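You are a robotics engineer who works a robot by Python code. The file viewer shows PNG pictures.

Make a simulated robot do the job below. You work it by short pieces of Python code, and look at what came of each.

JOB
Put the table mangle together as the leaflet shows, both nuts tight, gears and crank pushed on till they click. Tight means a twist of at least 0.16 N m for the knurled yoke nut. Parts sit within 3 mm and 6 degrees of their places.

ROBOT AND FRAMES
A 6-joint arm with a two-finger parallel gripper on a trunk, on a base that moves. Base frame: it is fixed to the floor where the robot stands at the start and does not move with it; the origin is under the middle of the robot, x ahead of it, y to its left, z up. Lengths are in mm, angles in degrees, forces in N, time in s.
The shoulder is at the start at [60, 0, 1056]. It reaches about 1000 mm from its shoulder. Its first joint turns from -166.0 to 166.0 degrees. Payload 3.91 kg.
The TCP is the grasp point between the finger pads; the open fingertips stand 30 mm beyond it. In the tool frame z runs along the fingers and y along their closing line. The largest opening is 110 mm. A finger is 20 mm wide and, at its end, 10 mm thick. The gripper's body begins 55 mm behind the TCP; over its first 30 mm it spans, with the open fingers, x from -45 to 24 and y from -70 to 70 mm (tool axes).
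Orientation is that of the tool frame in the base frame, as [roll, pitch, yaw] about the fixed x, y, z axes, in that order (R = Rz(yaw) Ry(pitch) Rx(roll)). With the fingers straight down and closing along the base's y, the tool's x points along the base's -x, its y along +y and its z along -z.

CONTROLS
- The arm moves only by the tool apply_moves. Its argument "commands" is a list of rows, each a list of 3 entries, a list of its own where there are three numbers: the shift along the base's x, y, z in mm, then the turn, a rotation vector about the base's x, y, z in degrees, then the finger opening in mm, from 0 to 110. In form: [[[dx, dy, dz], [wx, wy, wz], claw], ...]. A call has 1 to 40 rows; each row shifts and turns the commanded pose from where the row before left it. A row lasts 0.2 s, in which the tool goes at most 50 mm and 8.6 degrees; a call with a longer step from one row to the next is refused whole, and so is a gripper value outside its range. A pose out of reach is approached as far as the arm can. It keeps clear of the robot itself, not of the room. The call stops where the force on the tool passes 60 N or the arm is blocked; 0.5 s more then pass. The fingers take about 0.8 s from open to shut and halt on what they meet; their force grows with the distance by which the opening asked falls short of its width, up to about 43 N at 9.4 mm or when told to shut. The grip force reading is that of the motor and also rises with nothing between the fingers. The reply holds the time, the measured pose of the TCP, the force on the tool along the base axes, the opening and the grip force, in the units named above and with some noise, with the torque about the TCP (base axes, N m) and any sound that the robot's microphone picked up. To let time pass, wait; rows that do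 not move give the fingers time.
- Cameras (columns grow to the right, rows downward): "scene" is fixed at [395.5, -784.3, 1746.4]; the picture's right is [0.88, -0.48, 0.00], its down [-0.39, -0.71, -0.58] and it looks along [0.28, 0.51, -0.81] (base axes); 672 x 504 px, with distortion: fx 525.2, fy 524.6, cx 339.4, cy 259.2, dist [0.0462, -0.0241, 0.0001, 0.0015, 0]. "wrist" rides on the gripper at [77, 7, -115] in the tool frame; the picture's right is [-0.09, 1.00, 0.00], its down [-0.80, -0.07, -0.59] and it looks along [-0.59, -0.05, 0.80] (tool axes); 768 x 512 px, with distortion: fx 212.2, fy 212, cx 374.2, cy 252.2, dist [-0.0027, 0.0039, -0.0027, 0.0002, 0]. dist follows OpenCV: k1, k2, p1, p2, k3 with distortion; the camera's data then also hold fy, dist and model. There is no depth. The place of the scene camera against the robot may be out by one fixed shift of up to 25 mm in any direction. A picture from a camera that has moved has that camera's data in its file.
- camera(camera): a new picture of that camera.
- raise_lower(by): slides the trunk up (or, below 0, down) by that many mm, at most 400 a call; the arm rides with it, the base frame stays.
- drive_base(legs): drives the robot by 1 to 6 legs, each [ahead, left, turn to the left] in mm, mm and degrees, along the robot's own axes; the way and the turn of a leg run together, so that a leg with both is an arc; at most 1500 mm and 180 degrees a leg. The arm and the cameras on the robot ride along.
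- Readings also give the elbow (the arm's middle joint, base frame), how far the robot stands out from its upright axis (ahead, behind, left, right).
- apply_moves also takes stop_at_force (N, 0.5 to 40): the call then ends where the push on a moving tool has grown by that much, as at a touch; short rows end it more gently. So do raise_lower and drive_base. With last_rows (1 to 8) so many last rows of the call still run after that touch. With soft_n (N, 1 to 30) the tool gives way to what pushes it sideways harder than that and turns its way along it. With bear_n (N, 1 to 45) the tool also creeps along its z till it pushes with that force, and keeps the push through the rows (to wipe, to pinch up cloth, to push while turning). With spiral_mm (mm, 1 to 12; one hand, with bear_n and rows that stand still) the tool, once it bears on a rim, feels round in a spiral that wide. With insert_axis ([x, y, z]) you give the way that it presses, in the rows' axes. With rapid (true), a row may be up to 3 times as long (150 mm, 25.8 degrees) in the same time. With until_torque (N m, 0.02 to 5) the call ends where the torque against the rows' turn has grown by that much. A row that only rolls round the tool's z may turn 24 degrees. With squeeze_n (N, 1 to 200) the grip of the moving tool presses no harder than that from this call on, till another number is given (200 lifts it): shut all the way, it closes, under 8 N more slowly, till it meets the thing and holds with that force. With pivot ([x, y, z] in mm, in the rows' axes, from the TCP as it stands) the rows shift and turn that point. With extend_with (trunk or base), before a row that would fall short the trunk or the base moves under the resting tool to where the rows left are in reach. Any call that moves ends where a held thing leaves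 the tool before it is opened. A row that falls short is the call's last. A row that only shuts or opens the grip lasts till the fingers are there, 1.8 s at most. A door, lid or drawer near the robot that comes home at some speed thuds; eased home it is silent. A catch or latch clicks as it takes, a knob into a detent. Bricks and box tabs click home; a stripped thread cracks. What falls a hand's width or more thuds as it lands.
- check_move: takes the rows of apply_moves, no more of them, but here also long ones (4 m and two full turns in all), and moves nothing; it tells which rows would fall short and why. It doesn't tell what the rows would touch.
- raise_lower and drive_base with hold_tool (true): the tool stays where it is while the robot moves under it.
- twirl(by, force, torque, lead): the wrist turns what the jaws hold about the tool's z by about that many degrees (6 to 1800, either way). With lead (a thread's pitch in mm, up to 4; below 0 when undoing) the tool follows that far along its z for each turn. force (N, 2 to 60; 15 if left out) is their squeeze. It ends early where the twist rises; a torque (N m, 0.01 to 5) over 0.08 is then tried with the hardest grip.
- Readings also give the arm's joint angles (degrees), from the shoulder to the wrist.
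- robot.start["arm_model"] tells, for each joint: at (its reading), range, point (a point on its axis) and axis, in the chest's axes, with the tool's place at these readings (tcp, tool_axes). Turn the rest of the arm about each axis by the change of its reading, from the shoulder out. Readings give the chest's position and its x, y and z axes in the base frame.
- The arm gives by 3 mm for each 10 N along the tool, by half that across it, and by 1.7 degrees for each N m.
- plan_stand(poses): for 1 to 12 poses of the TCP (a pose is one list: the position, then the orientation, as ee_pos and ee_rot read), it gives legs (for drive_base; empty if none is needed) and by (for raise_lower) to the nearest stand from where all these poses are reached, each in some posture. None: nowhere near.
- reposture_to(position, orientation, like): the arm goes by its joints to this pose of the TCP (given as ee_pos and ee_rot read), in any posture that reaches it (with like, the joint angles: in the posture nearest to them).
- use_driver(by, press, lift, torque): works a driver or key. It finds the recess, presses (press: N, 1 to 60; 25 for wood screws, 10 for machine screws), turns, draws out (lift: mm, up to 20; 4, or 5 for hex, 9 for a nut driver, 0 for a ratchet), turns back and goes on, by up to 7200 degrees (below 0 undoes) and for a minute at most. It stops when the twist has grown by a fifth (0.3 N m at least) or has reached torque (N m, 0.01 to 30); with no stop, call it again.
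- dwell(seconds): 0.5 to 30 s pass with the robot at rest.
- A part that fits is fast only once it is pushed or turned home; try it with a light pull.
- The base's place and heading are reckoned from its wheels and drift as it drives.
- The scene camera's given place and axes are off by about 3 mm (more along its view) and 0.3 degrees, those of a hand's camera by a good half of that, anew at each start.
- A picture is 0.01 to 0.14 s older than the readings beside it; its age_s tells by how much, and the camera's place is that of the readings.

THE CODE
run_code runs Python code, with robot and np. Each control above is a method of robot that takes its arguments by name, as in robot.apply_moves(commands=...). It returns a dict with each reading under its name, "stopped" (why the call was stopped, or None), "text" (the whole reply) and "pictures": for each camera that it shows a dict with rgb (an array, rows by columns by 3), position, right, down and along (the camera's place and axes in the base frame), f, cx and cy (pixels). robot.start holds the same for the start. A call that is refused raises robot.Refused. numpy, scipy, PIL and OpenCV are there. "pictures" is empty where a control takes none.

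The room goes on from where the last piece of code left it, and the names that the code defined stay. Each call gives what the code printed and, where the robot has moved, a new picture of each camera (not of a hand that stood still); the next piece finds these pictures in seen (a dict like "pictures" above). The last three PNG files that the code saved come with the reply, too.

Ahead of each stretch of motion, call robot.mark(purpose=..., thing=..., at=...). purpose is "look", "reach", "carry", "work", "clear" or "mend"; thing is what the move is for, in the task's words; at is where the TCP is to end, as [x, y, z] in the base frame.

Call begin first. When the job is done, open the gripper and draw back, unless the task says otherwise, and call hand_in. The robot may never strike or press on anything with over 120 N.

Request:
begin()

```text
The code runs in /workdir/runs/start0.
t: 0.0
ee_pos: [364.7, 328.5, 1078.3]
ee_rot: [-179.9, 0.1, 180.0]
wrist_force: [0.0, -0.6, 0.3]
moment: [0.01, -0.02, -0.01]
width: 110.1
grasp_force: 0.1
joint angles: [-55.4, 24.1, 0.0, 88.4, 0.0, 67.5, 55.3]
elbow: [136.6, 107.3, 1468.5]
trunk travel left (down, up): [-471.0, 69.0]
robot x, y, heading: [1.7, 1.8, 0.1]
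stands out: [416.0, 280.0, 421.0, 280.0]
chest position: [0.4, 1.6, 1055.3]
chest axes: [[1.0, 0.0, -0.0003], [0.0, 1.0, -0.0011], [0.0003, 0.0011, 1.0]]
at 0 s; pictures: scene, wrist
```

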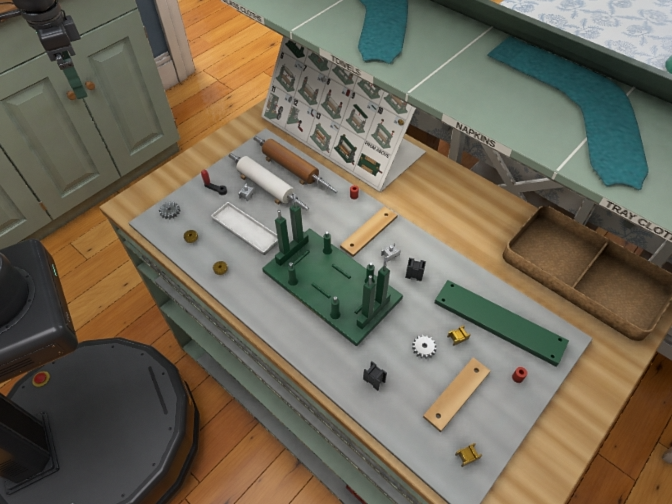

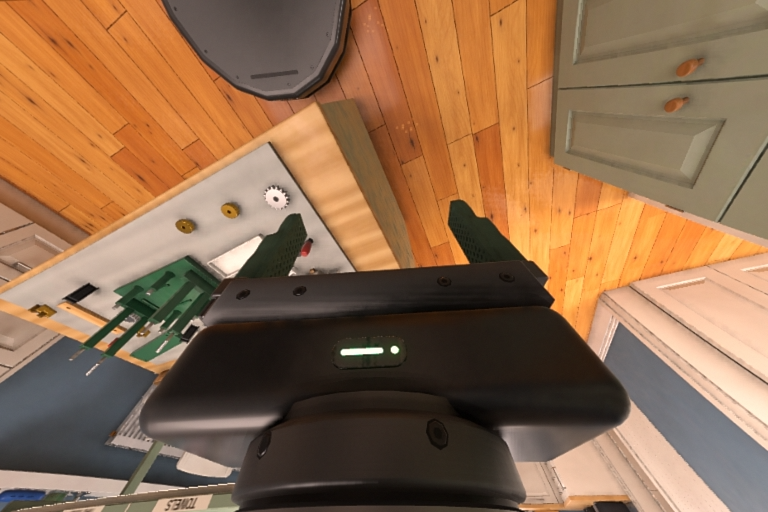

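```python
from PIL import Image
import cv2, json
print({k:(v if k not in('pictures',) else None) for k,v in robot.start.items() if k!='text'})
P=robot.start['pictures']
for k,v in P.items():
    print(k,{a:b for a,b in v.items() if a!='rgb'})
s=P['scene']['rgb']
def crop(im,x0,y0,x1,y1,sc,name):
    c=cv2.resize(im[y0:y1,x0:x1],None,fx=sc,fy=sc,interpolation=cv2.INTER_CUBIC)
    Image.fromarray(c).save(name)
crop(s,250,25,430,200,6,'a.png')
crop(s,140,120,420,350,4,'b.png')
crop(s,340,220,600,490,4,'c.png')
```

```text
{'stopped': None, 't': 0.0, 'ee_pos': [364.7, 328.5, 1078.3], 'ee_rot': [-179.9, 0.1, 180.0], 'wrist_force': [0.0, -0.6, 0.3], 'moment': [0.01, -0.02, -0.01], 'width': 110.1, 'grasp_force': 0.1, 'joint angles': [-55.4, 24.1, 0.0, 88.4, 0.0, 67.5, 55.3], 'elbow': [136.6, 107.3, 1468.5], 'trunk travel left (down, up)': [-471.0, 69.0], 'robot x, y, heading': [1.7, 1.8, 0.1], 'stands out': [416.0, 280.0, 421.0, 280.0], 'chest position': [0.4, 1.6, 1055.3], 'chest axes': [[1.0, 0.0, -0.0003], [0.0, 1.0, -0.0011], [0.0003, 0.0011, 1.0]], 'pictures': None, 'arm_model': {'at': [-55.36, 24.1, 0.0, 88.44, 0.01, 67.46, 55.35], 'range': [[-164.0, 164.0], [-84.0, 118.0], [0.0, 0.0], [2.0, 152.0], [-164.0, 164.0], [-115.0, 115.0], [-172.0, 172.0]], 'point': [[59.7, -0.9, -179.9], [59.6, -1.1, 0.1], [89.5, 42.1, 118.0], [133.3, 105.3, 413.2], [182.9, 177.2, 323.0], [365.1, 326.3, 229.4], [365.1, 326.4, 159.4]], 'axis': [[0.0003, 0.0011, -1.0], [-0.8228, 0.5684, 0.0003], [0.0, 0.0, 0.0], [-0.8228, 0.5684, 0.0003], [0.5251, 0.7603, -0.3823], [-0.8227, 0.5684, 0.0005], [0.0003, 0.0012, -1.0]], 'slides': [False, False, False, False, False, False, False], 'tcp': [365.1, 326.5, 24.4], 'tool_axes': [[-1.0, -0.0002, -0.0003], [-0.0002, 1.0, 0.0012], [0.0003, 0.0012, -1.0]]}}
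scene {'position': array([ 395.5, -784.3, 1746.4]), 'right': array([ 0.876 , -0.4822,  0.    ]), 'down': array([-0.3924, -0.7129, -0.5812]), 'along': array([ 0.2803,  0.5092, -0.8138]), 'f': 525.2, 'cx': 339.4, 'cy': 259.2, 'fy': 524.6, 'dist': array([ 0.0462, -0.0241,  0.0001,  0.0015,  0.    ]), 'model': 'radial', 'age_s': 0.084}
wrist {'position': array([ 289.4,  335.7, 1193.7]), 'right': array([ 0.0878,  0.9961, -0.0012]), 'down': array([ 0.7998, -0.0698,  0.5961]), 'along': array([ 0.5938, -0.0532, -0.8029]), 'f': 212.2, 'cx': 374.2, 'cy': 252.2, 'fy': 212.0, 'dist': array([-0.0027,  0.0039, -0.0027,  0.0002,  0.    ]), 'model': 'radial', 'age_s': 0.11}
at 0 s; pictures: a.png, b.png, c.png
```

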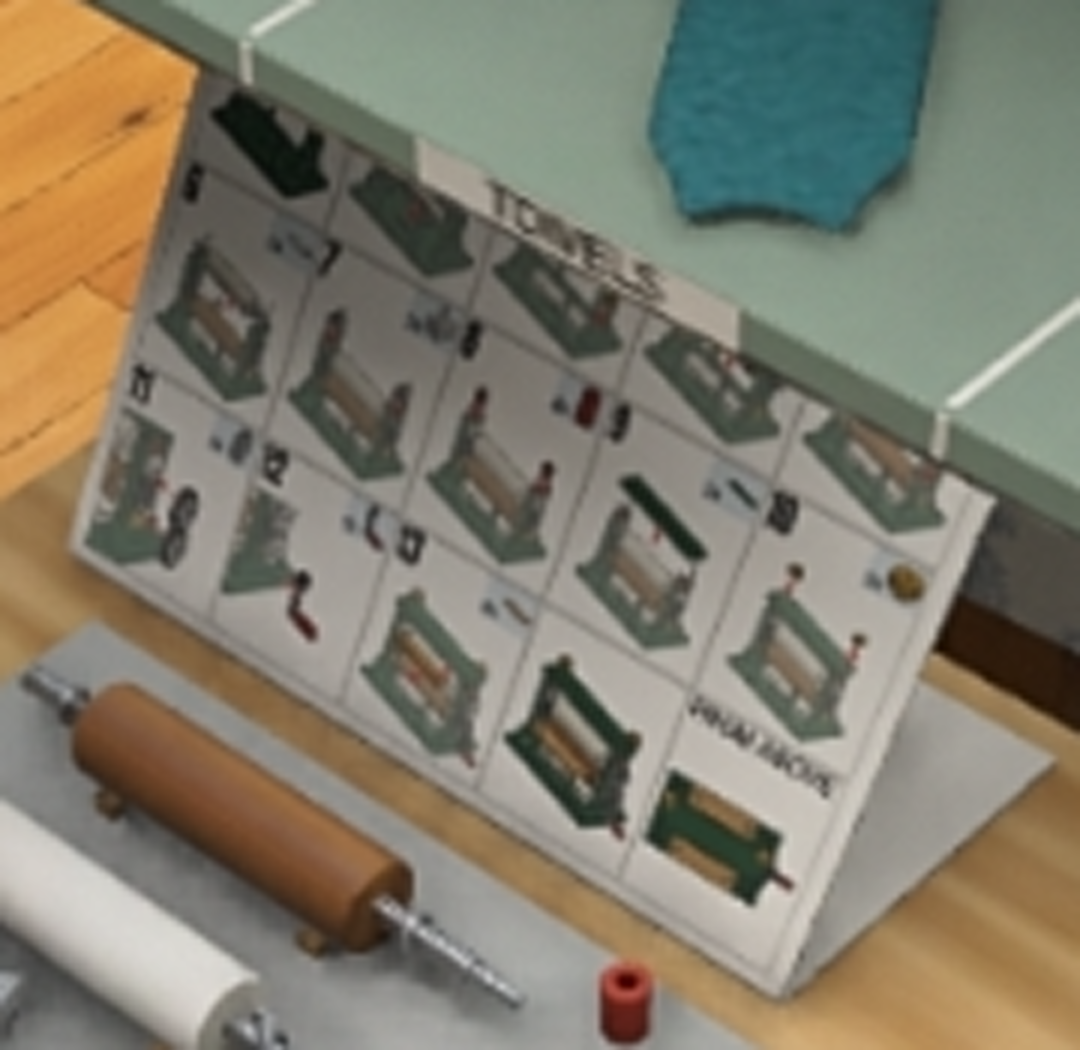

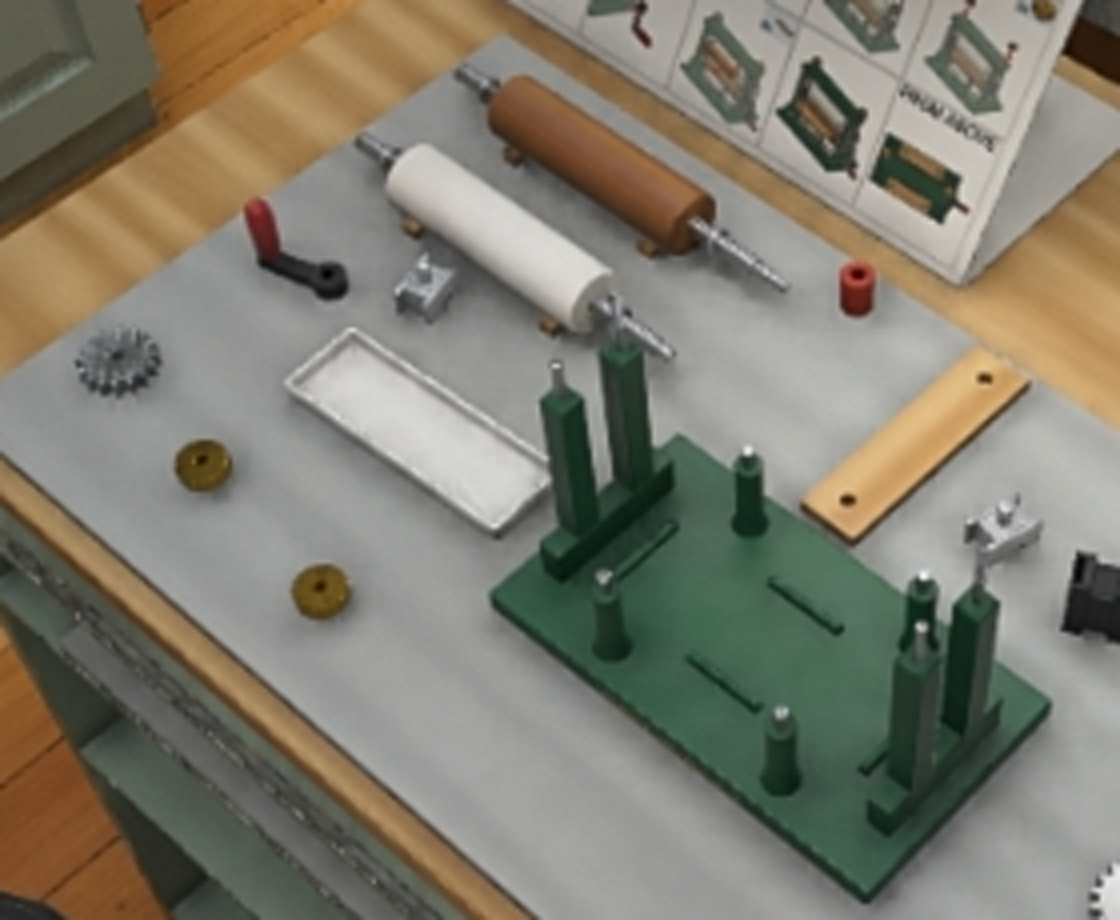

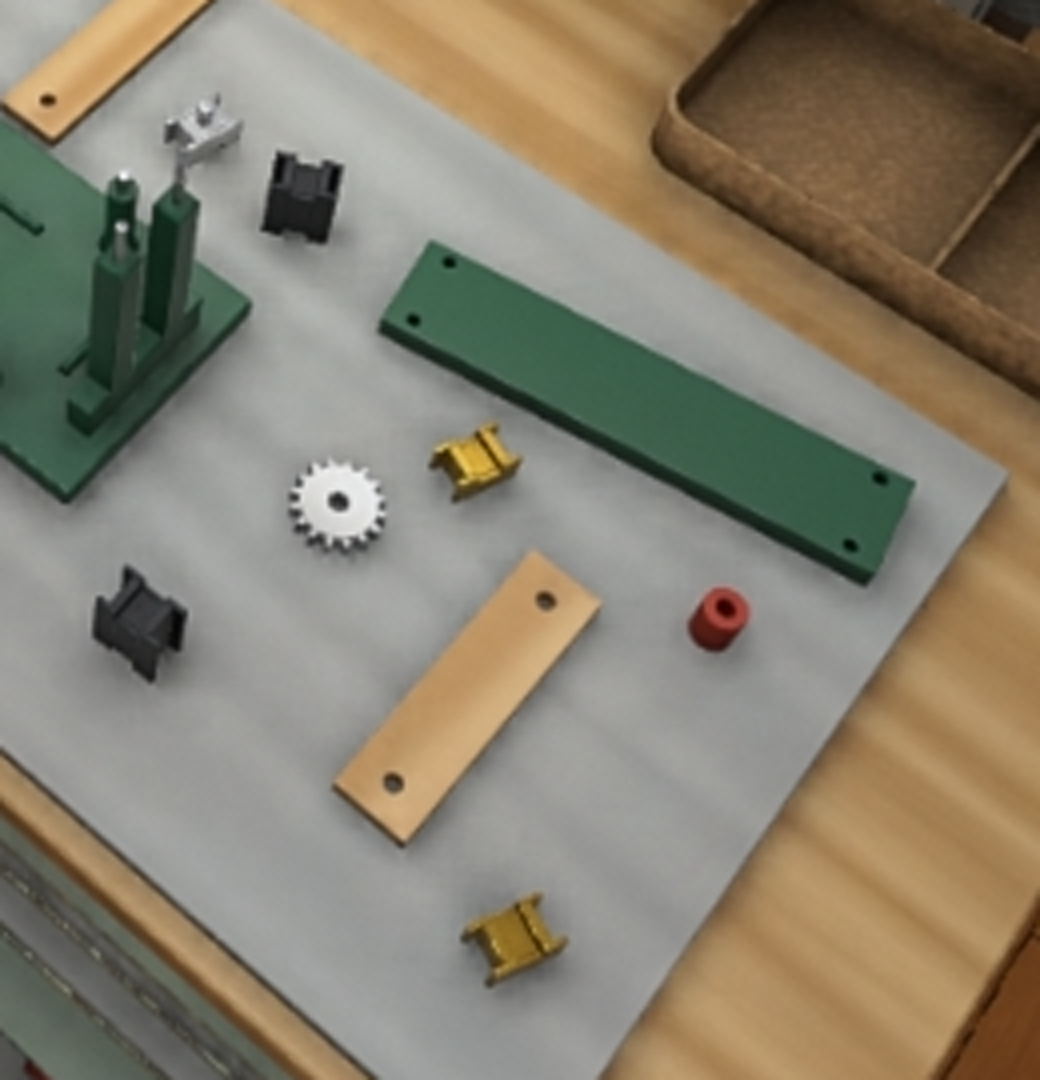

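```python
from scipy.spatial.transform import Rotation as Rot
def K(p): return np.array([[p['f'],0,p['cx']],[0,p.get('fy',p['f']),p['cy']],[0,0,1.]])
def Rc(p): return np.array([p['right'],p['down'],p['along']])
def ray(p,uv):
    n=cv2.undistortPoints(np.array([[uv]],float),K(p),np.array(p['dist'],float))[0,0]
    d=Rc(p).T@np.array([n[0],n[1],1.]); return np.array(p['position'],float),d/np.linalg.norm(d)
def onz(p,uv,z):
    o,d=ray(p,uv); return o+d*(z-o[2])/d[2]
def proj(p,X):
    X=np.atleast_2d(np.array(X,float)); c=(X-p['position'])@Rc(p).T
    return cv2.projectPoints(c,np.zeros(3),np.zeros(3),K(p),np.array(p['dist'],float))[0][:,0]
def tri(obs):
    A=np.zeros((3,3));b=np.zeros(3);rs=[]
    for p,uv in obs:
        o,d=ray(p,uv);M=np.eye(3)-np.outer(d,d);A+=M;b+=M@o;rs.append((o,M))
    X=np.linalg.solve(A,b)
    return X,[round(float(np.linalg.norm(M@(X-o))),1) for o,M in rs]
np.set_printoptions(precision=1,suppress=True)
S=P['scene'];W=P['wrist']
for a,b in [((169.5,210),(276,196)),((191,235),(231,210)),((220.5,267),(186,226)),((131,221.5),(269,143))]:
    print(tri([(S,a),(W,b)]))
ims=[robot.camera(camera='scene')['pictures']['scene']['rgb'].astype(float) for i in range(12)]
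savg=np.mean(ims,0).astype(np.uint8)
crop(savg,255,30,425,195,7,'a.png')
crop(W['rgb'],0,120,400,400,3,'b.png')
```

```text
(array([435.2, 130.2, 795. ]), [3.7, 3.7])
(array([454.3,  30.5, 799. ]), [3.2, 3.2])
(array([481.4, -84.4, 798. ]), [2.3, 2.3])
(array([345. , 148.3, 786.1]), [3.9, 3.9])
at 0 s; pictures: a.png, b.png
```

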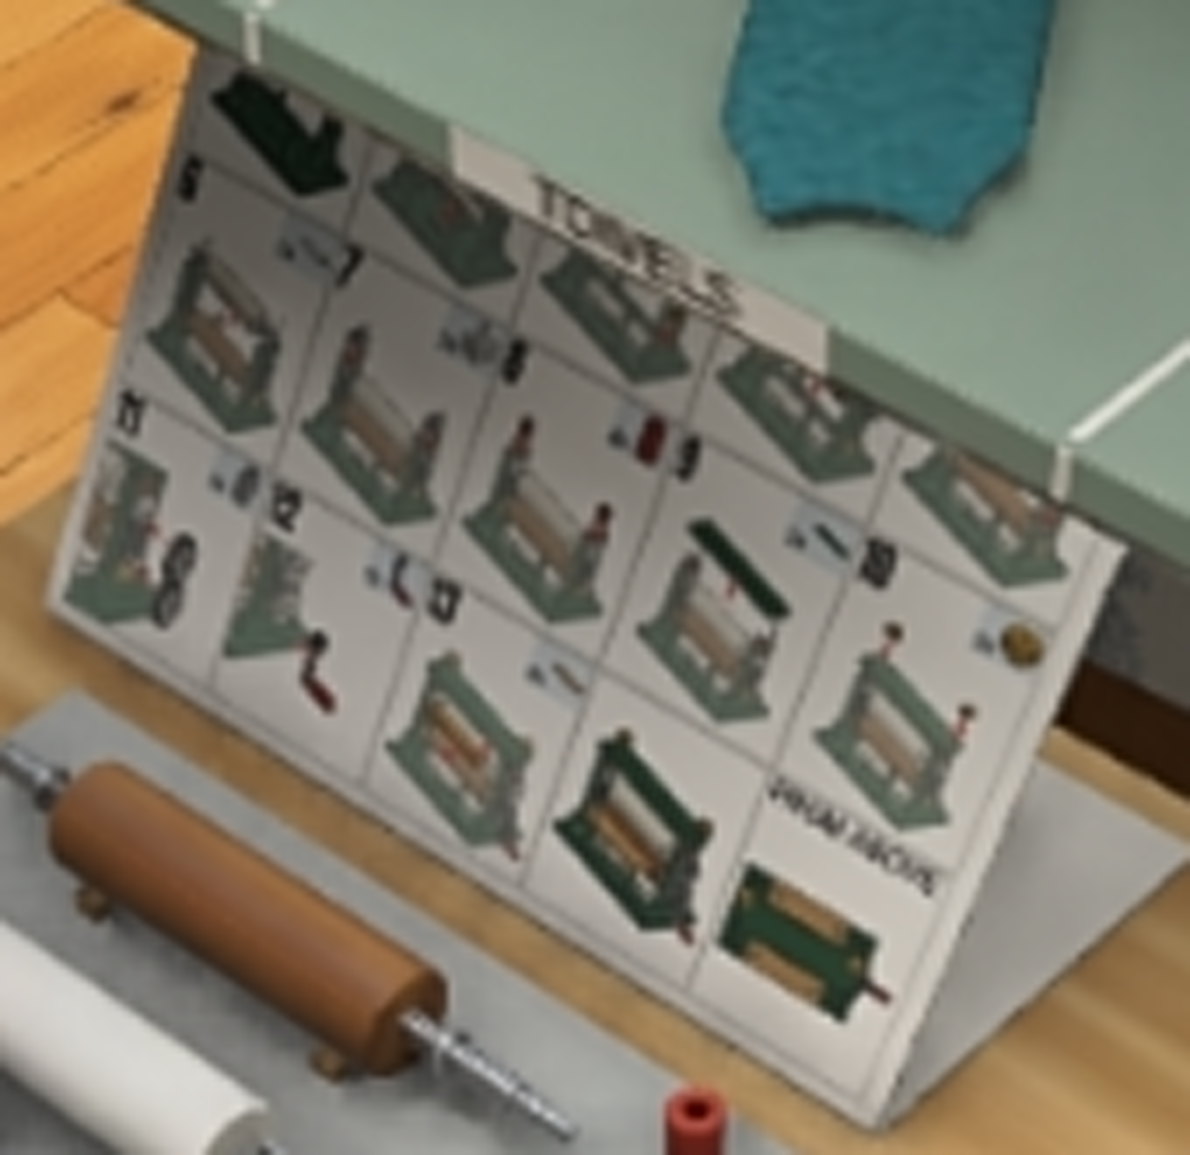

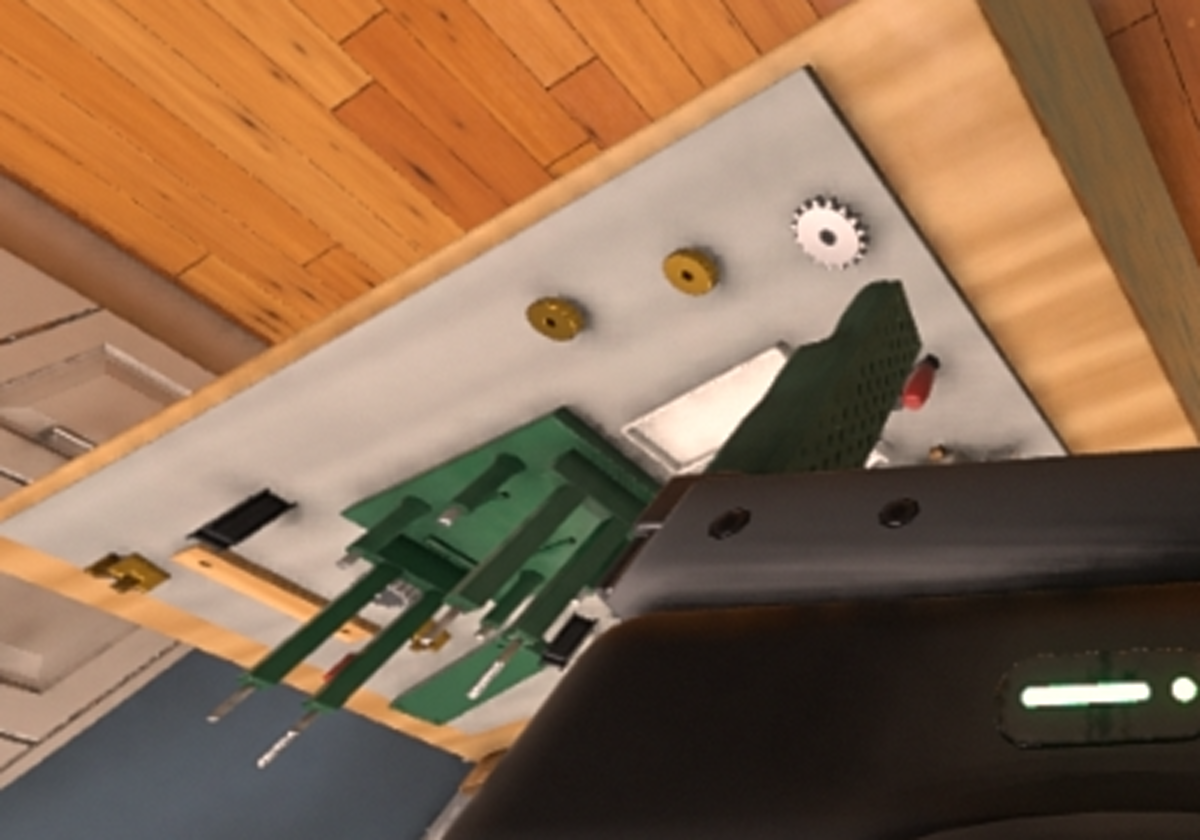

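```python
def ortho(p,z,x0,x1,y0,y1,res,name=None,rgb=None,grid=50):
    # picture: up = +x, right = -y
    xs=np.arange(x1,x0,-res); ys=np.arange(y1,y0,-res)
    YY,XX=np.meshgrid(ys,xs)
    pts=np.stack([XX.ravel(),YY.ravel(),np.full(XX.size,z)],1)
    c=(pts-p['position'])@Rc(p).T
    xn=c[:,0]/c[:,2];yn=c[:,1]/c[:,2];r2=xn*xn+yn*yn;k1,k2,p1,p2,_=p['dist']
    rad=1+k1*r2+k2*r2*r2
    xd=xn*rad+2*p1*xn*yn+p2*(r2+2*xn*xn);yd=yn*rad+p1*(r2+2*yn*yn)+2*p2*xn*yn
    u=xd*p['f']+p['cx'];v=yd*p['fy']+p['cy'];u[c[:,2]<=0]=-9
    im=cv2.remap(p['rgb'] if rgb is None else rgb,u.reshape(XX.shape).astype('f4'),v.reshape(XX.shape).astype('f4'),cv2.INTER_CUBIC)
    im=np.ascontiguousarray(im)
    if grid:
        ov=im.copy()
        for x in np.arange(np.ceil(x0/grid)*grid,x1,grid):
            r=int(round((x1-x)/res));cv2.line(ov,(0,r),(im.shape[1],r),(0,255,255),1)
        for y in np.arange(np.ceil(y0/grid)*grid,y1,grid):
            r=int(round((y1-y)/res));cv2.line(ov,(r,0),(r,im.shape[0]),(0,255,255),1)
        im=cv2.addWeighted(ov,.3,im,.7,0)
        for x in np.arange(np.ceil(x0/grid)*grid,x1,grid):
            r=int(round((x1-x)/res));cv2.putText(im,'%d'%x,(2,r-2),0,.4,(255,0,255),1)
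        for y in np.arange(np.ceil(y0/grid)*grid,y1,grid):
            r=int(round((y1-y)/res));cv2.putText(im,'%d'%y,(r+2,12),0,.4,(255,0,255),1)
    if name: Image.fromarray(im).save(name)
    return im
ortho(S,786,250,1250,-900,400,0.9,'a.png',savg,100)
for n,uv in dict(leafBL=(262,116.5),leafBR=(380,191),leafback=(425.5,151.5),matFL=(131,221.5),matBL=(265.5,128.5),matBR=(591,338)).items(): print(n,onz(S,uv,785))
```

```text
leafBL [773.3 348.5 785. ]
leafBR [914.9 -49.2 785. ]
leafback [1092.2   13.1  785. ]
matFL [348.8 150.1 785. ]
matBL [761.4 298.5 785. ]
matBR [1075.5 -597.3  785. ]
at 0 s; pictures: a.png
```

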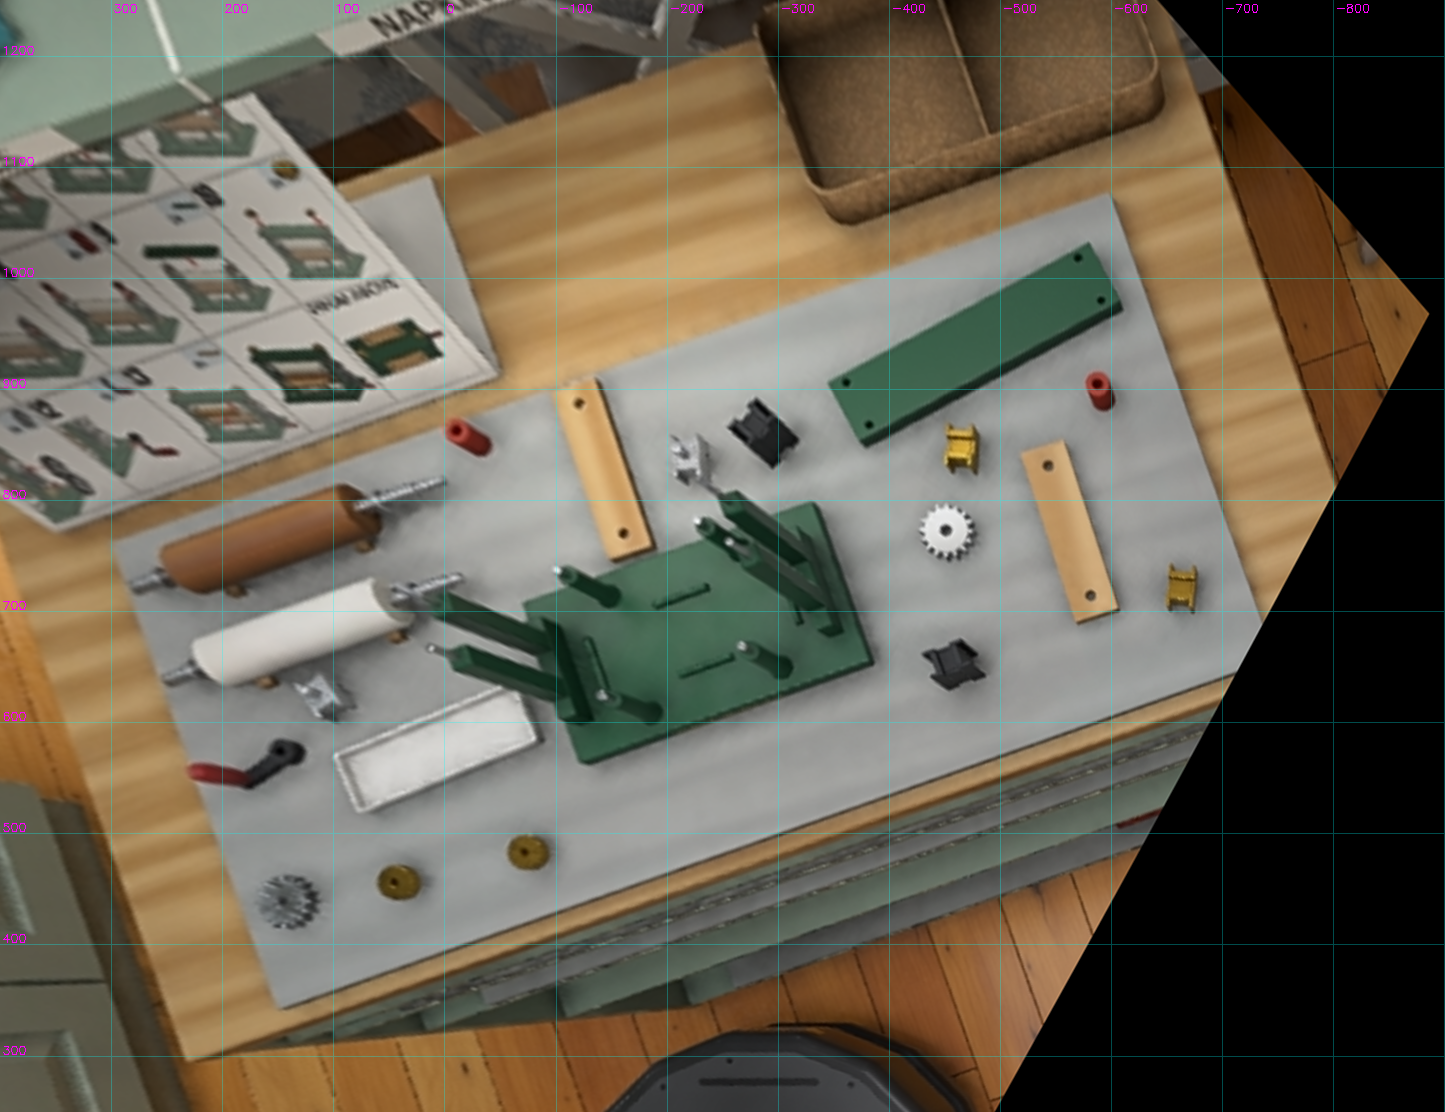

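```python
TH=np.radians(19.5); Nn=np.array([np.cos(TH),np.sin(TH),0]); Uu=np.array([-np.sin(TH),np.cos(TH),0]); Zz=np.array([0,0,1.])
def nu(X): X=np.array(X,float); return np.array([X@Nn,X@Uu,X[2]])
def xyz(n,u,z): return n*Nn+u*Uu+z*Zz
X,e=tri([(S,(345,66)),(W,(186,504))]);print(X,e,nu(X))
for z in (1100,1200,1300,1400):
    print(z,nu(onz(S,(291,37),z)),nu(onz(S,(553,176),z)))
a=ortho(S,0,-600,1200,-1400,800,3,None,savg,200)
b=ortho(W,0,-600,1200,-1400,800,3,None,None,200)
Image.fromarray(np.hstack([a,b])).save('a.png')
crop(W['rgb'],0,330,300,512,4,'b.png')
```

```text
[ 820.8  -33.2 1158.2] [1.4, 1.4] [ 762.6 -305.3 1158.2]
1100 [ 824.8  -96.6 1100. ] [ 824.6 -718.7 1100. ]
1200 [ 714.4 -216.5 1200. ] [ 714.2 -742.3 1200. ]
1300 [ 604.  -336.3 1300. ] [ 603.8 -765.9 1300. ]
1400 [ 493.5 -456.2 1400. ] [ 493.4 -789.5 1400. ]
at 0 s; pictures: a.png, b.png
```

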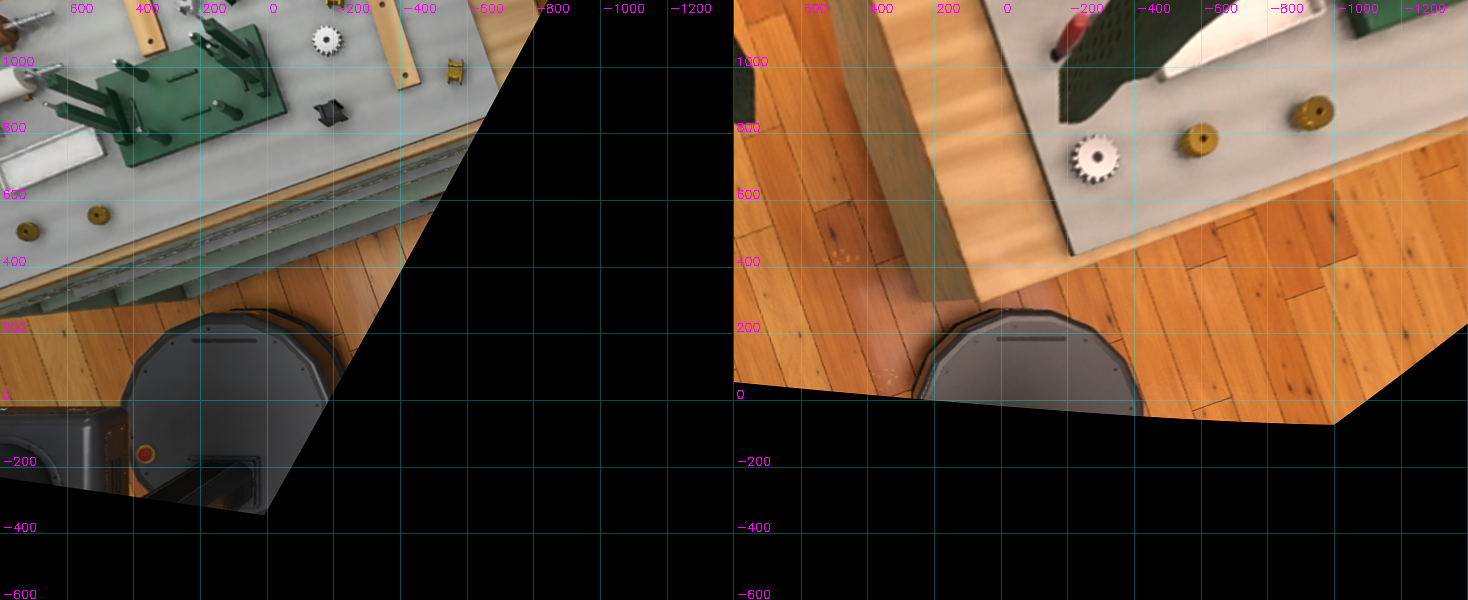

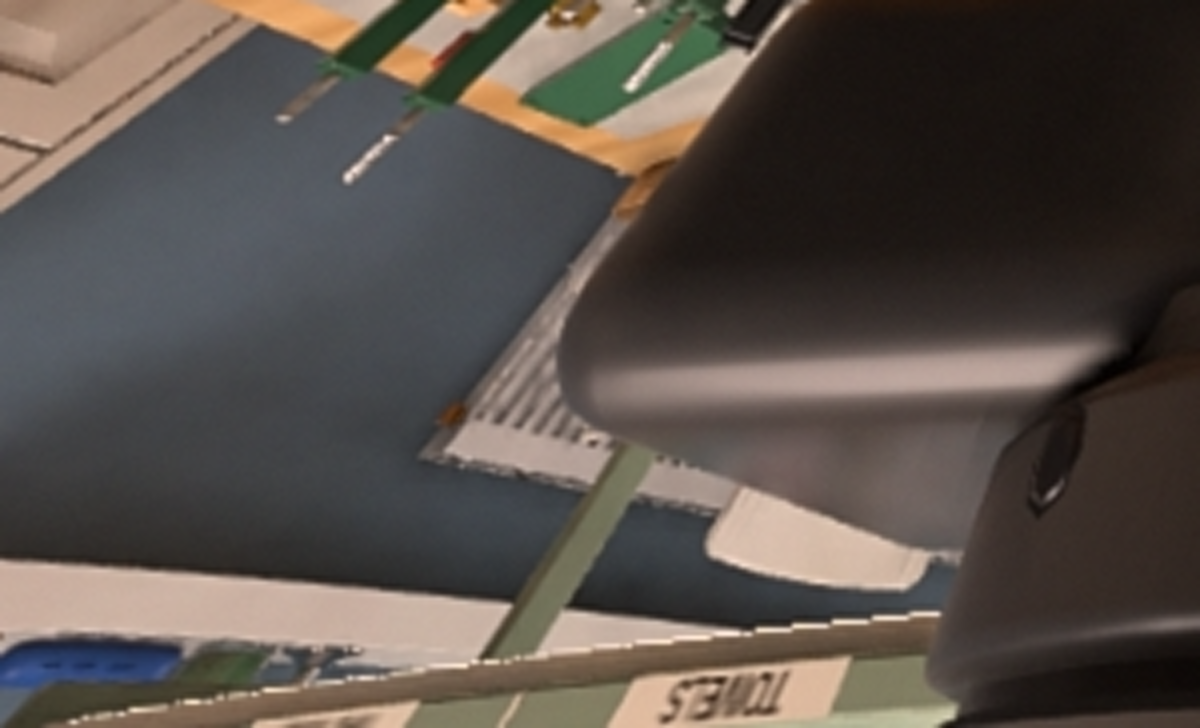

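```python
o,d=ray(S,(415.5,108.5)); t=(-352-o@Uu)/(d@Uu); print('leaf top',nu(o+t*d))
dxy=xyz(45,-470,0)[:2]-np.array([1.7,1.8]); a=np.radians(19.4)/2+np.radians(.1)
v=np.array([[np.cos(a),np.sin(a)],[-np.sin(a),np.cos(a)]])@dxy/np.sinc(np.radians(19.4)/2/np.pi)
print(v)
robot.mark(purpose='reach',thing='table mangle parts on the bench',at=[float(x) for x in xyz(408,-143,1078)])
r=robot.drive_base(legs=[[float(v[0]),float(v[1]),19.4]])
print(r['text'])
```

```text
leaf top [ 954.1 -352.   970.5]
[ 122.1 -459.4]
t: 2.9
ee_pos: [431.5, 1.1, 1078.7]
ee_rot: [-179.9, 0.0, -160.6]
wrist_force: [-0.3, 0.3, 0.5]
moment: [0.0, 0.0, -0.02]
width: 110.1
grasp_force: 0.1
joint angles: [-55.4, 24.1, 0.0, 88.4, 0.0, 67.5, 55.4]
elbow: [287.6, -286.2, 1469.2]
trunk travel left (down, up): [-471.0, 69.0]
robot x, y, heading: [197.4, -427.2, 19.5]
stands out: [416.0, 280.0, 421.0, 280.0]
chest position: [196.1, -430.2, 1055.7]
chest axes: [[0.9428, 0.3334, -0.0002], [-0.3334, 0.9428, -0.0015], [-0.0003, 0.0015, 1.0]]
at 3 s; pictures: scene, wrist
```

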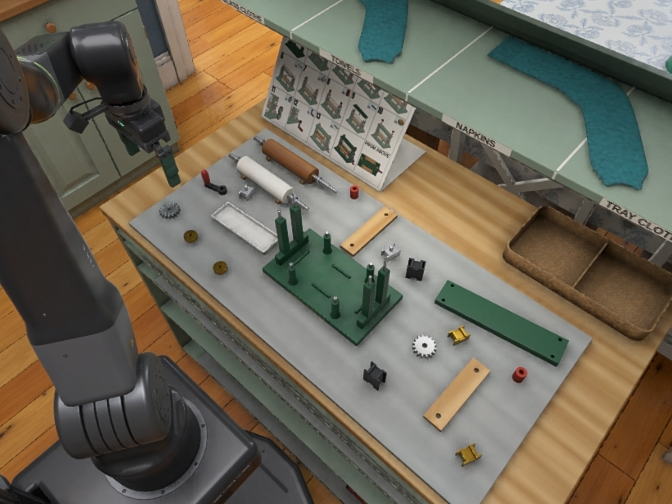

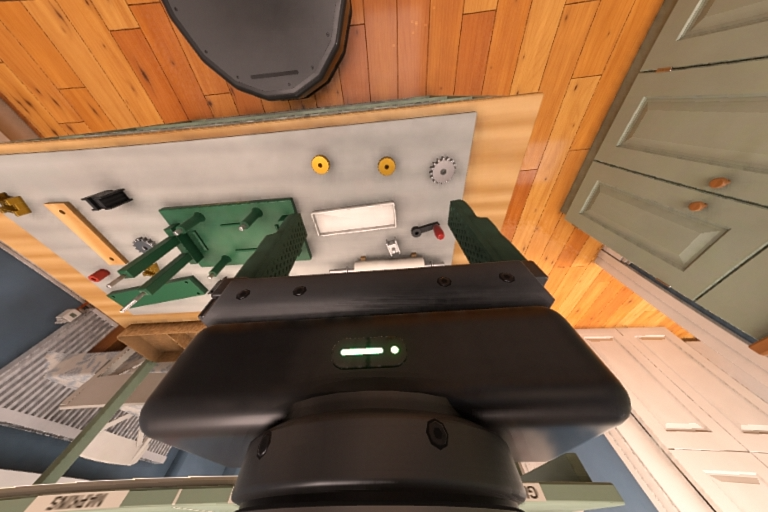

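```python
RT=Rot.from_euler('z',19.5,degrees=True); MT=RT.as_matrix()
def camT(p):
    q=dict(p)
    for k in ('position','right','down','along'): q[k]=MT.T@np.array(p[k],float)
    return q
D0=Rot.from_matrix(np.array([[-1,0,0],[0,1,0],[0,0,-1.]]))
def ori(yaw=0,tilt=0):
    # tilt>0: fingers swing toward the tool's -x side (away from camera), about closing axis
    return Rot.from_euler('z',yaw,degrees=True)*Rot.from_euler('y',-tilt,degrees=True)*D0
ST={}
LOG=[]
def upd(r):
    ST['r']=r; ST['p']=MT.T@np.array(r['ee_pos'],float); ST['R']=RT.inv()*Rot.from_euler('xyz',r['ee_rot'],degrees=True)
    ST['w']=r['width']; ST['F']=MT.T@np.array(r['wrist_force'],float); ST['M']=MT.T@np.array(r['moment'],float)
    return r
def rep(r,full=False):
    upd(r)
    e=(ST['R']*D0.inv()).as_euler('xyz',degrees=True)
    print('t%.1f'%r['t'],'p',ST['p'],'rpy',e,'F',ST['F'],'M',np.round(ST['M'],2).tolist(),'w',r['width'],'g',r['grasp_force'],'stop',r['stopped'])
    known=('t:','ee_pos','ee_rot','wrist_force','moment','width','grasp_force','joint angles','elbow','trunk travel','robot x','stands out','chest')
    for l in r['text'].split('\n'):
        if full or not l.startswith(known): print('   ',l)
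    return r
upd(r); ST['cw']=110.
def plan(wps,v=200,wv=38,blend=0.4):
    # wps: list of dict(p=,R=,w=,v=) in table frame
    p=ST['p'].copy();R=ST['R'];w=ST['cw'];T=[0];Ps=[p];Rs=[R];Ws=[w]
    for q in wps:
        p2=np.array(q.get('p',p),float);R2=q.get('R',R);w2=q.get('w',w)
        dt=max(np.linalg.norm(p2-p)/q.get('v',v),np.degrees((R2*R.inv()).magnitude())/q.get('wv',wv),q.get('t',0.02))
        T.append(T[-1]+dt);Ps.append(p2);Rs.append(R2);Ws.append(w2);p,R,w=p2,R2,w2
    T=np.array(T);Ps=np.array(Ps)
    from scipy.spatial.transform import Slerp
    sl=Slerp(T,Rot.concatenate(Rs))
    n=max(1,int(np.ceil((T[-1]+blend)/0.2-1e-6))); k=(T[-1]+blend)/(n*0.2)
    out=[]
    for i in range(1,n+1):
        ts=np.clip(i*0.2*k-np.linspace(0,blend,21),0,T[-1])
        out.append((np.array([np.interp(ts,T,Ps[:,j]).mean() for j in range(3)]),sl(ts).mean(),float(np.interp(ts,T,Ws).mean())))
    rows=[];p=ST['p'];R=ST['R']
    for p2,R2,w2 in out:
        rows.append([(MT@(p2-p)).tolist(),(MT@(R2*R.inv()).as_rotvec(degrees=True)).tolist(),float(np.clip(w2,0,110))]);p,R=p2,R2
    return rows
def chk(rows):
    c=robot.check_move(commands=rows); print('check:',c['text']); return c
def go(wps,v=200,wv=38,blend=0.4,check=True,**kw):
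    rows=plan(wps,v,wv,blend)
    if check:
        c=robot.check_move(commands=rows[:40])
        if 'short' in c['text'] and 'no row' not in c['text'].lower() : print('CHECK',c['text']); raise RuntimeError('unreach')
    while rows:
        r=robot.apply_moves(commands=rows[:40],**kw); ST['cw']=rows[:40][-1][2]; rows=rows[40:]; rep(r)
        if r['stopped']: break
    return r
def mark(purpose,thing,p): robot.mark(purpose=purpose,thing=thing,at=[float(x) for x in MT@np.array(p,float)])
def snap(cam='wrist',n=1):
    rs=[robot.camera(camera=cam) for i in range(n)]
    ps=[x['pictures'][cam] for x in rs]
    q=camT(ps[-1]); q['rgb']=np.mean([x['rgb'] for x in ps],0).round().astype(np.uint8)
    for k in ('position','right','down','along'): q[k]=MT.T@np.mean([x[k] for x in ps],0)
    return q
S0=camT(S);S0['rgb']=savg
W0=camT(W); W1=snap('wrist',4)
rows=plan([dict(p=(835,-141,957),R=ori(0,55))]);print(len(rows));c=chk(rows);print(c.keys())
print(robot.camera(camera='wrist').keys())
```

```text
14
check: every row is in reach
dict_keys(['stopped', 'text', 'every row is in reach', 'pictures'])
dict_keys(['stopped', 'text', 'taken', 'pictures'])
at 3 s; pictures: scene, wrist
```

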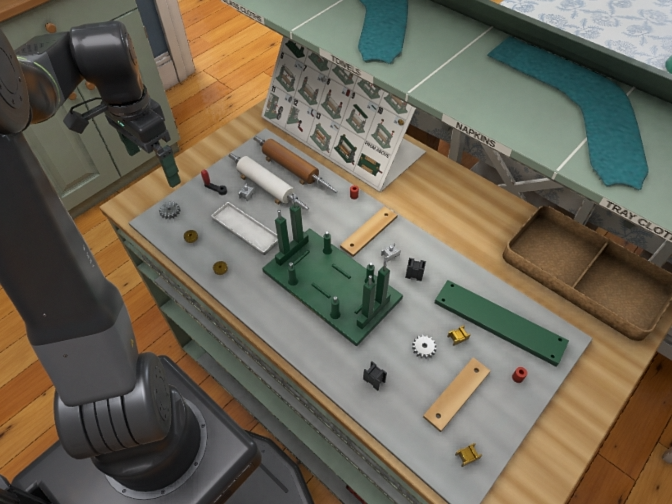

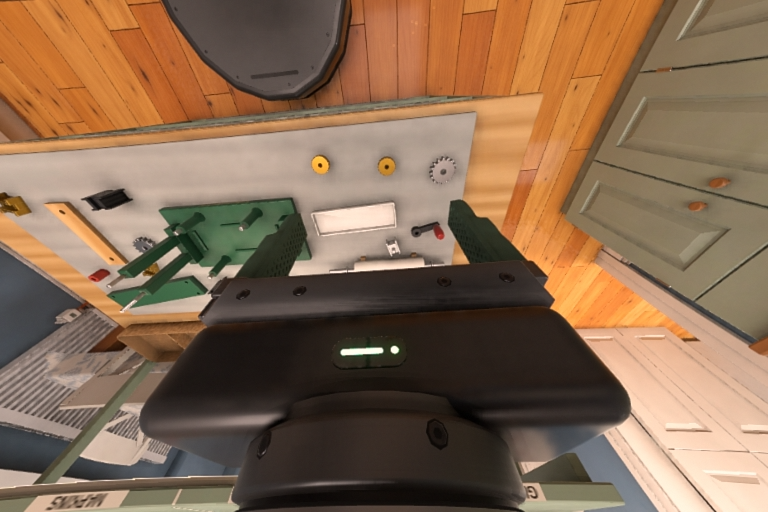

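```python
mark('look','leaflet',(828,-141,1004))
go([dict(p=(760,-141,1012),R=ori(0,50))])
W2=snap('wrist',6)
def rect(p,O,ex,ey,w,h,res,name=None):
    a=np.arange(0,w,res);b=np.arange(0,h,res);A,B=np.meshgrid(a,b)
    pts=np.array(O,float)+A.reshape(-1,1)*np.array(ex)+B.reshape(-1,1)*np.array(ey)
    uv=projf(p,pts)
    im=cv2.remap(p['rgb'],uv[:,0].reshape(A.shape).astype('f4'),uv[:,1].reshape(A.shape).astype('f4'),cv2.INTER_LANCZOS4)
    if name: Image.fromarray(im).save(name)
    return im
def projf(p,pts):
    c=(np.atleast_2d(np.array(pts,float))-p['position'])@Rc(p).T
    xn=c[:,0]/c[:,2];yn=c[:,1]/c[:,2];r2=xn*xn+yn*yn;k1,k2,p1,p2,_=p['dist']
    rad=1+k1*r2+k2*r2*r2
    u=(xn*rad+2*p1*xn*yn+p2*(r2+2*xn*xn))*p['f']+p['cx'];v=(yn*rad+p1*(r2+2*yn*yn)+2*p2*xn*yn)*p['fy']+p['cy']
    u[c[:,2]<=0]=-99
    return np.stack([u,v],1)
ey=-np.array([108,0,185.])/214.2
im=rect(W2,np.array([846,90,785])-ey*260,(0,-1,0),ey,470,280,0.3,'a.png')
```

```text
t5.6 p [ 759.8 -142.3 1012.5] rpy [  0.1 -49.8   0.3] F [-0.6  0.9 -0.2] M [0.01, -0.0, -0.02] w 110.1 g 0.1 stop None
    joints allow a turn about the tool's z of: [70.0, -270.0]
at 6 s; pictures: scene, wrist, a.png
```

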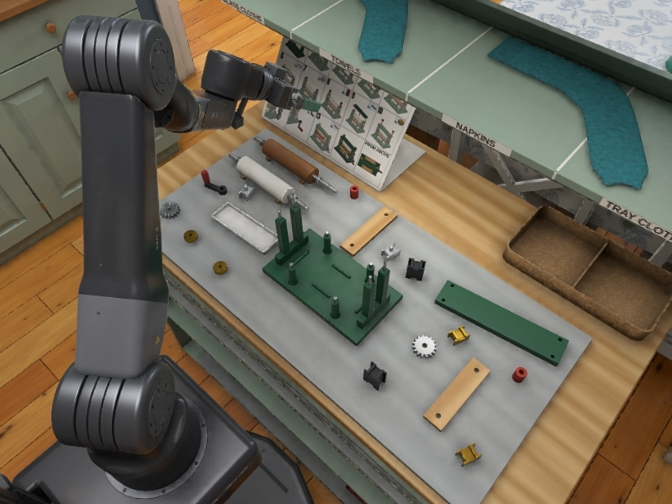

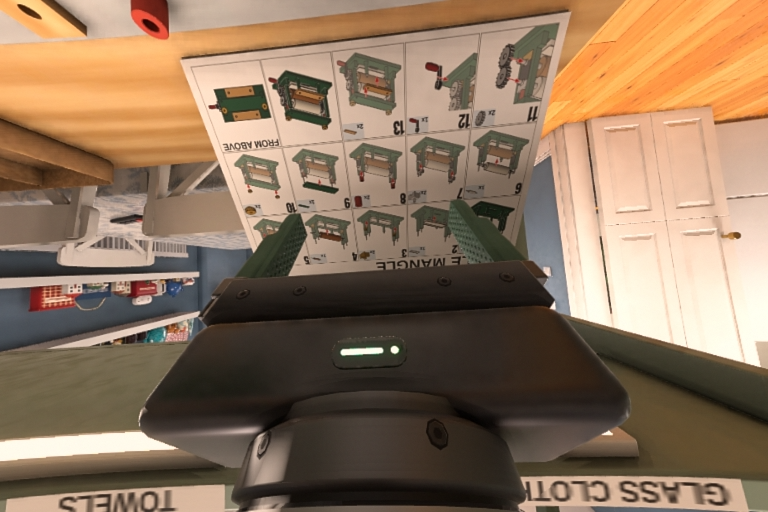

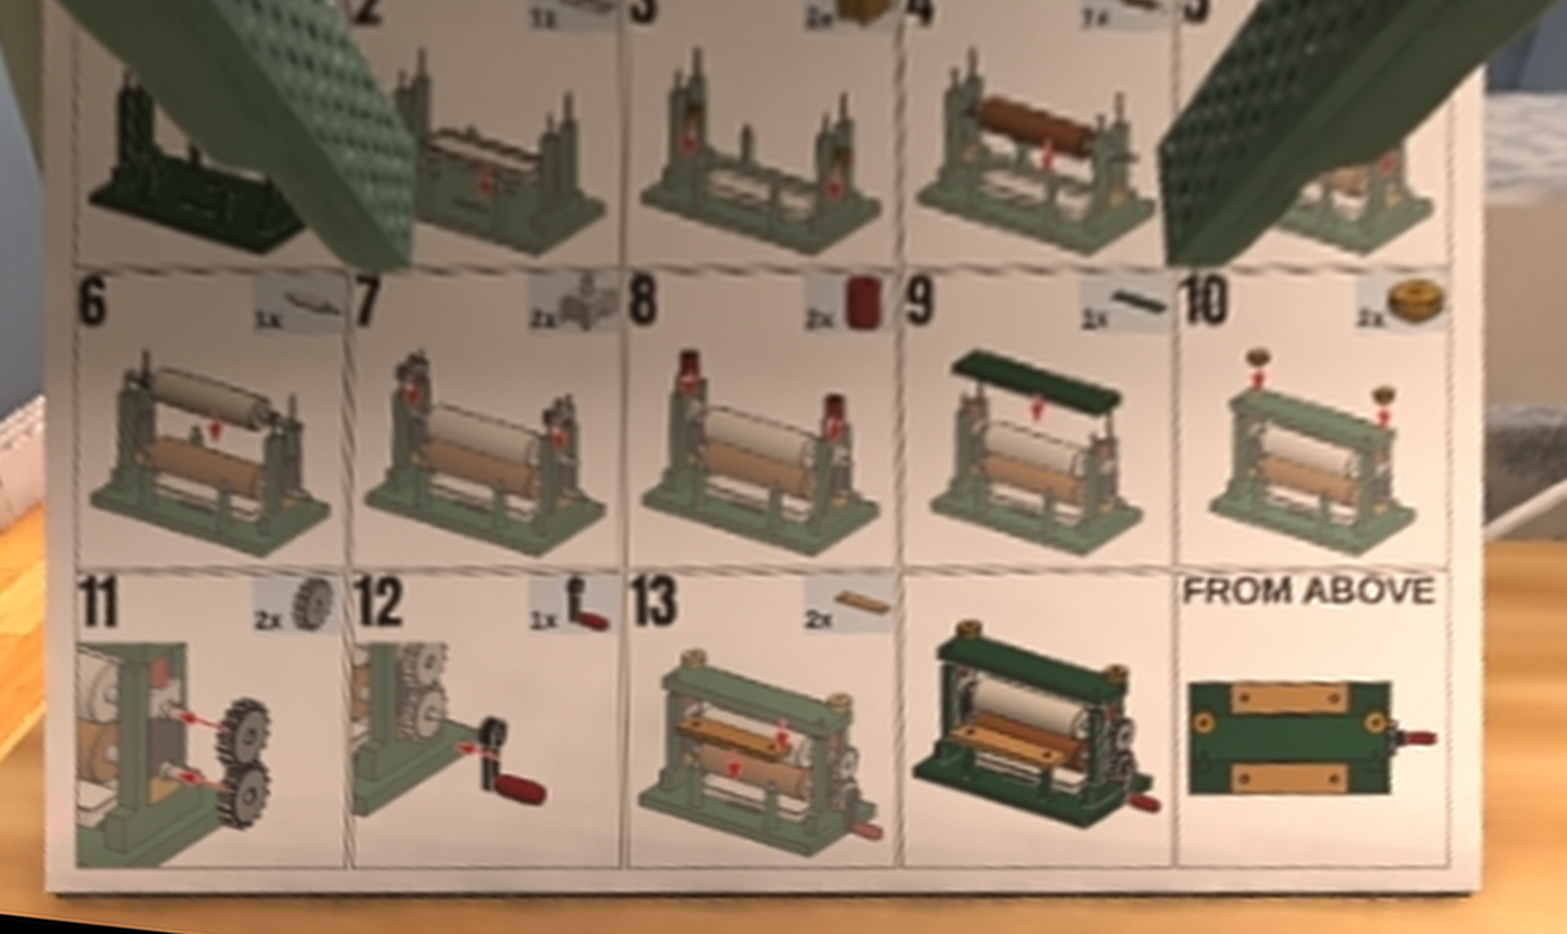

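```python
W2=snap('wrist',16)
O=np.array([846,90,785])-ey*260
def cell(x0,y0,w,h,res,name): return rect(W2,O+np.array([0,-1,0])*x0+ey*y0,(0,-1,0),ey,w,h,res,name)
cell(90,-45,350,130,0.22,'a.png')
cell(15,165,260,105,0.17,'b.png')
cell(260,80,185,190,0.15,'c.png')
```

```text
at 6 s; pictures: a.png, b.png, c.png
```

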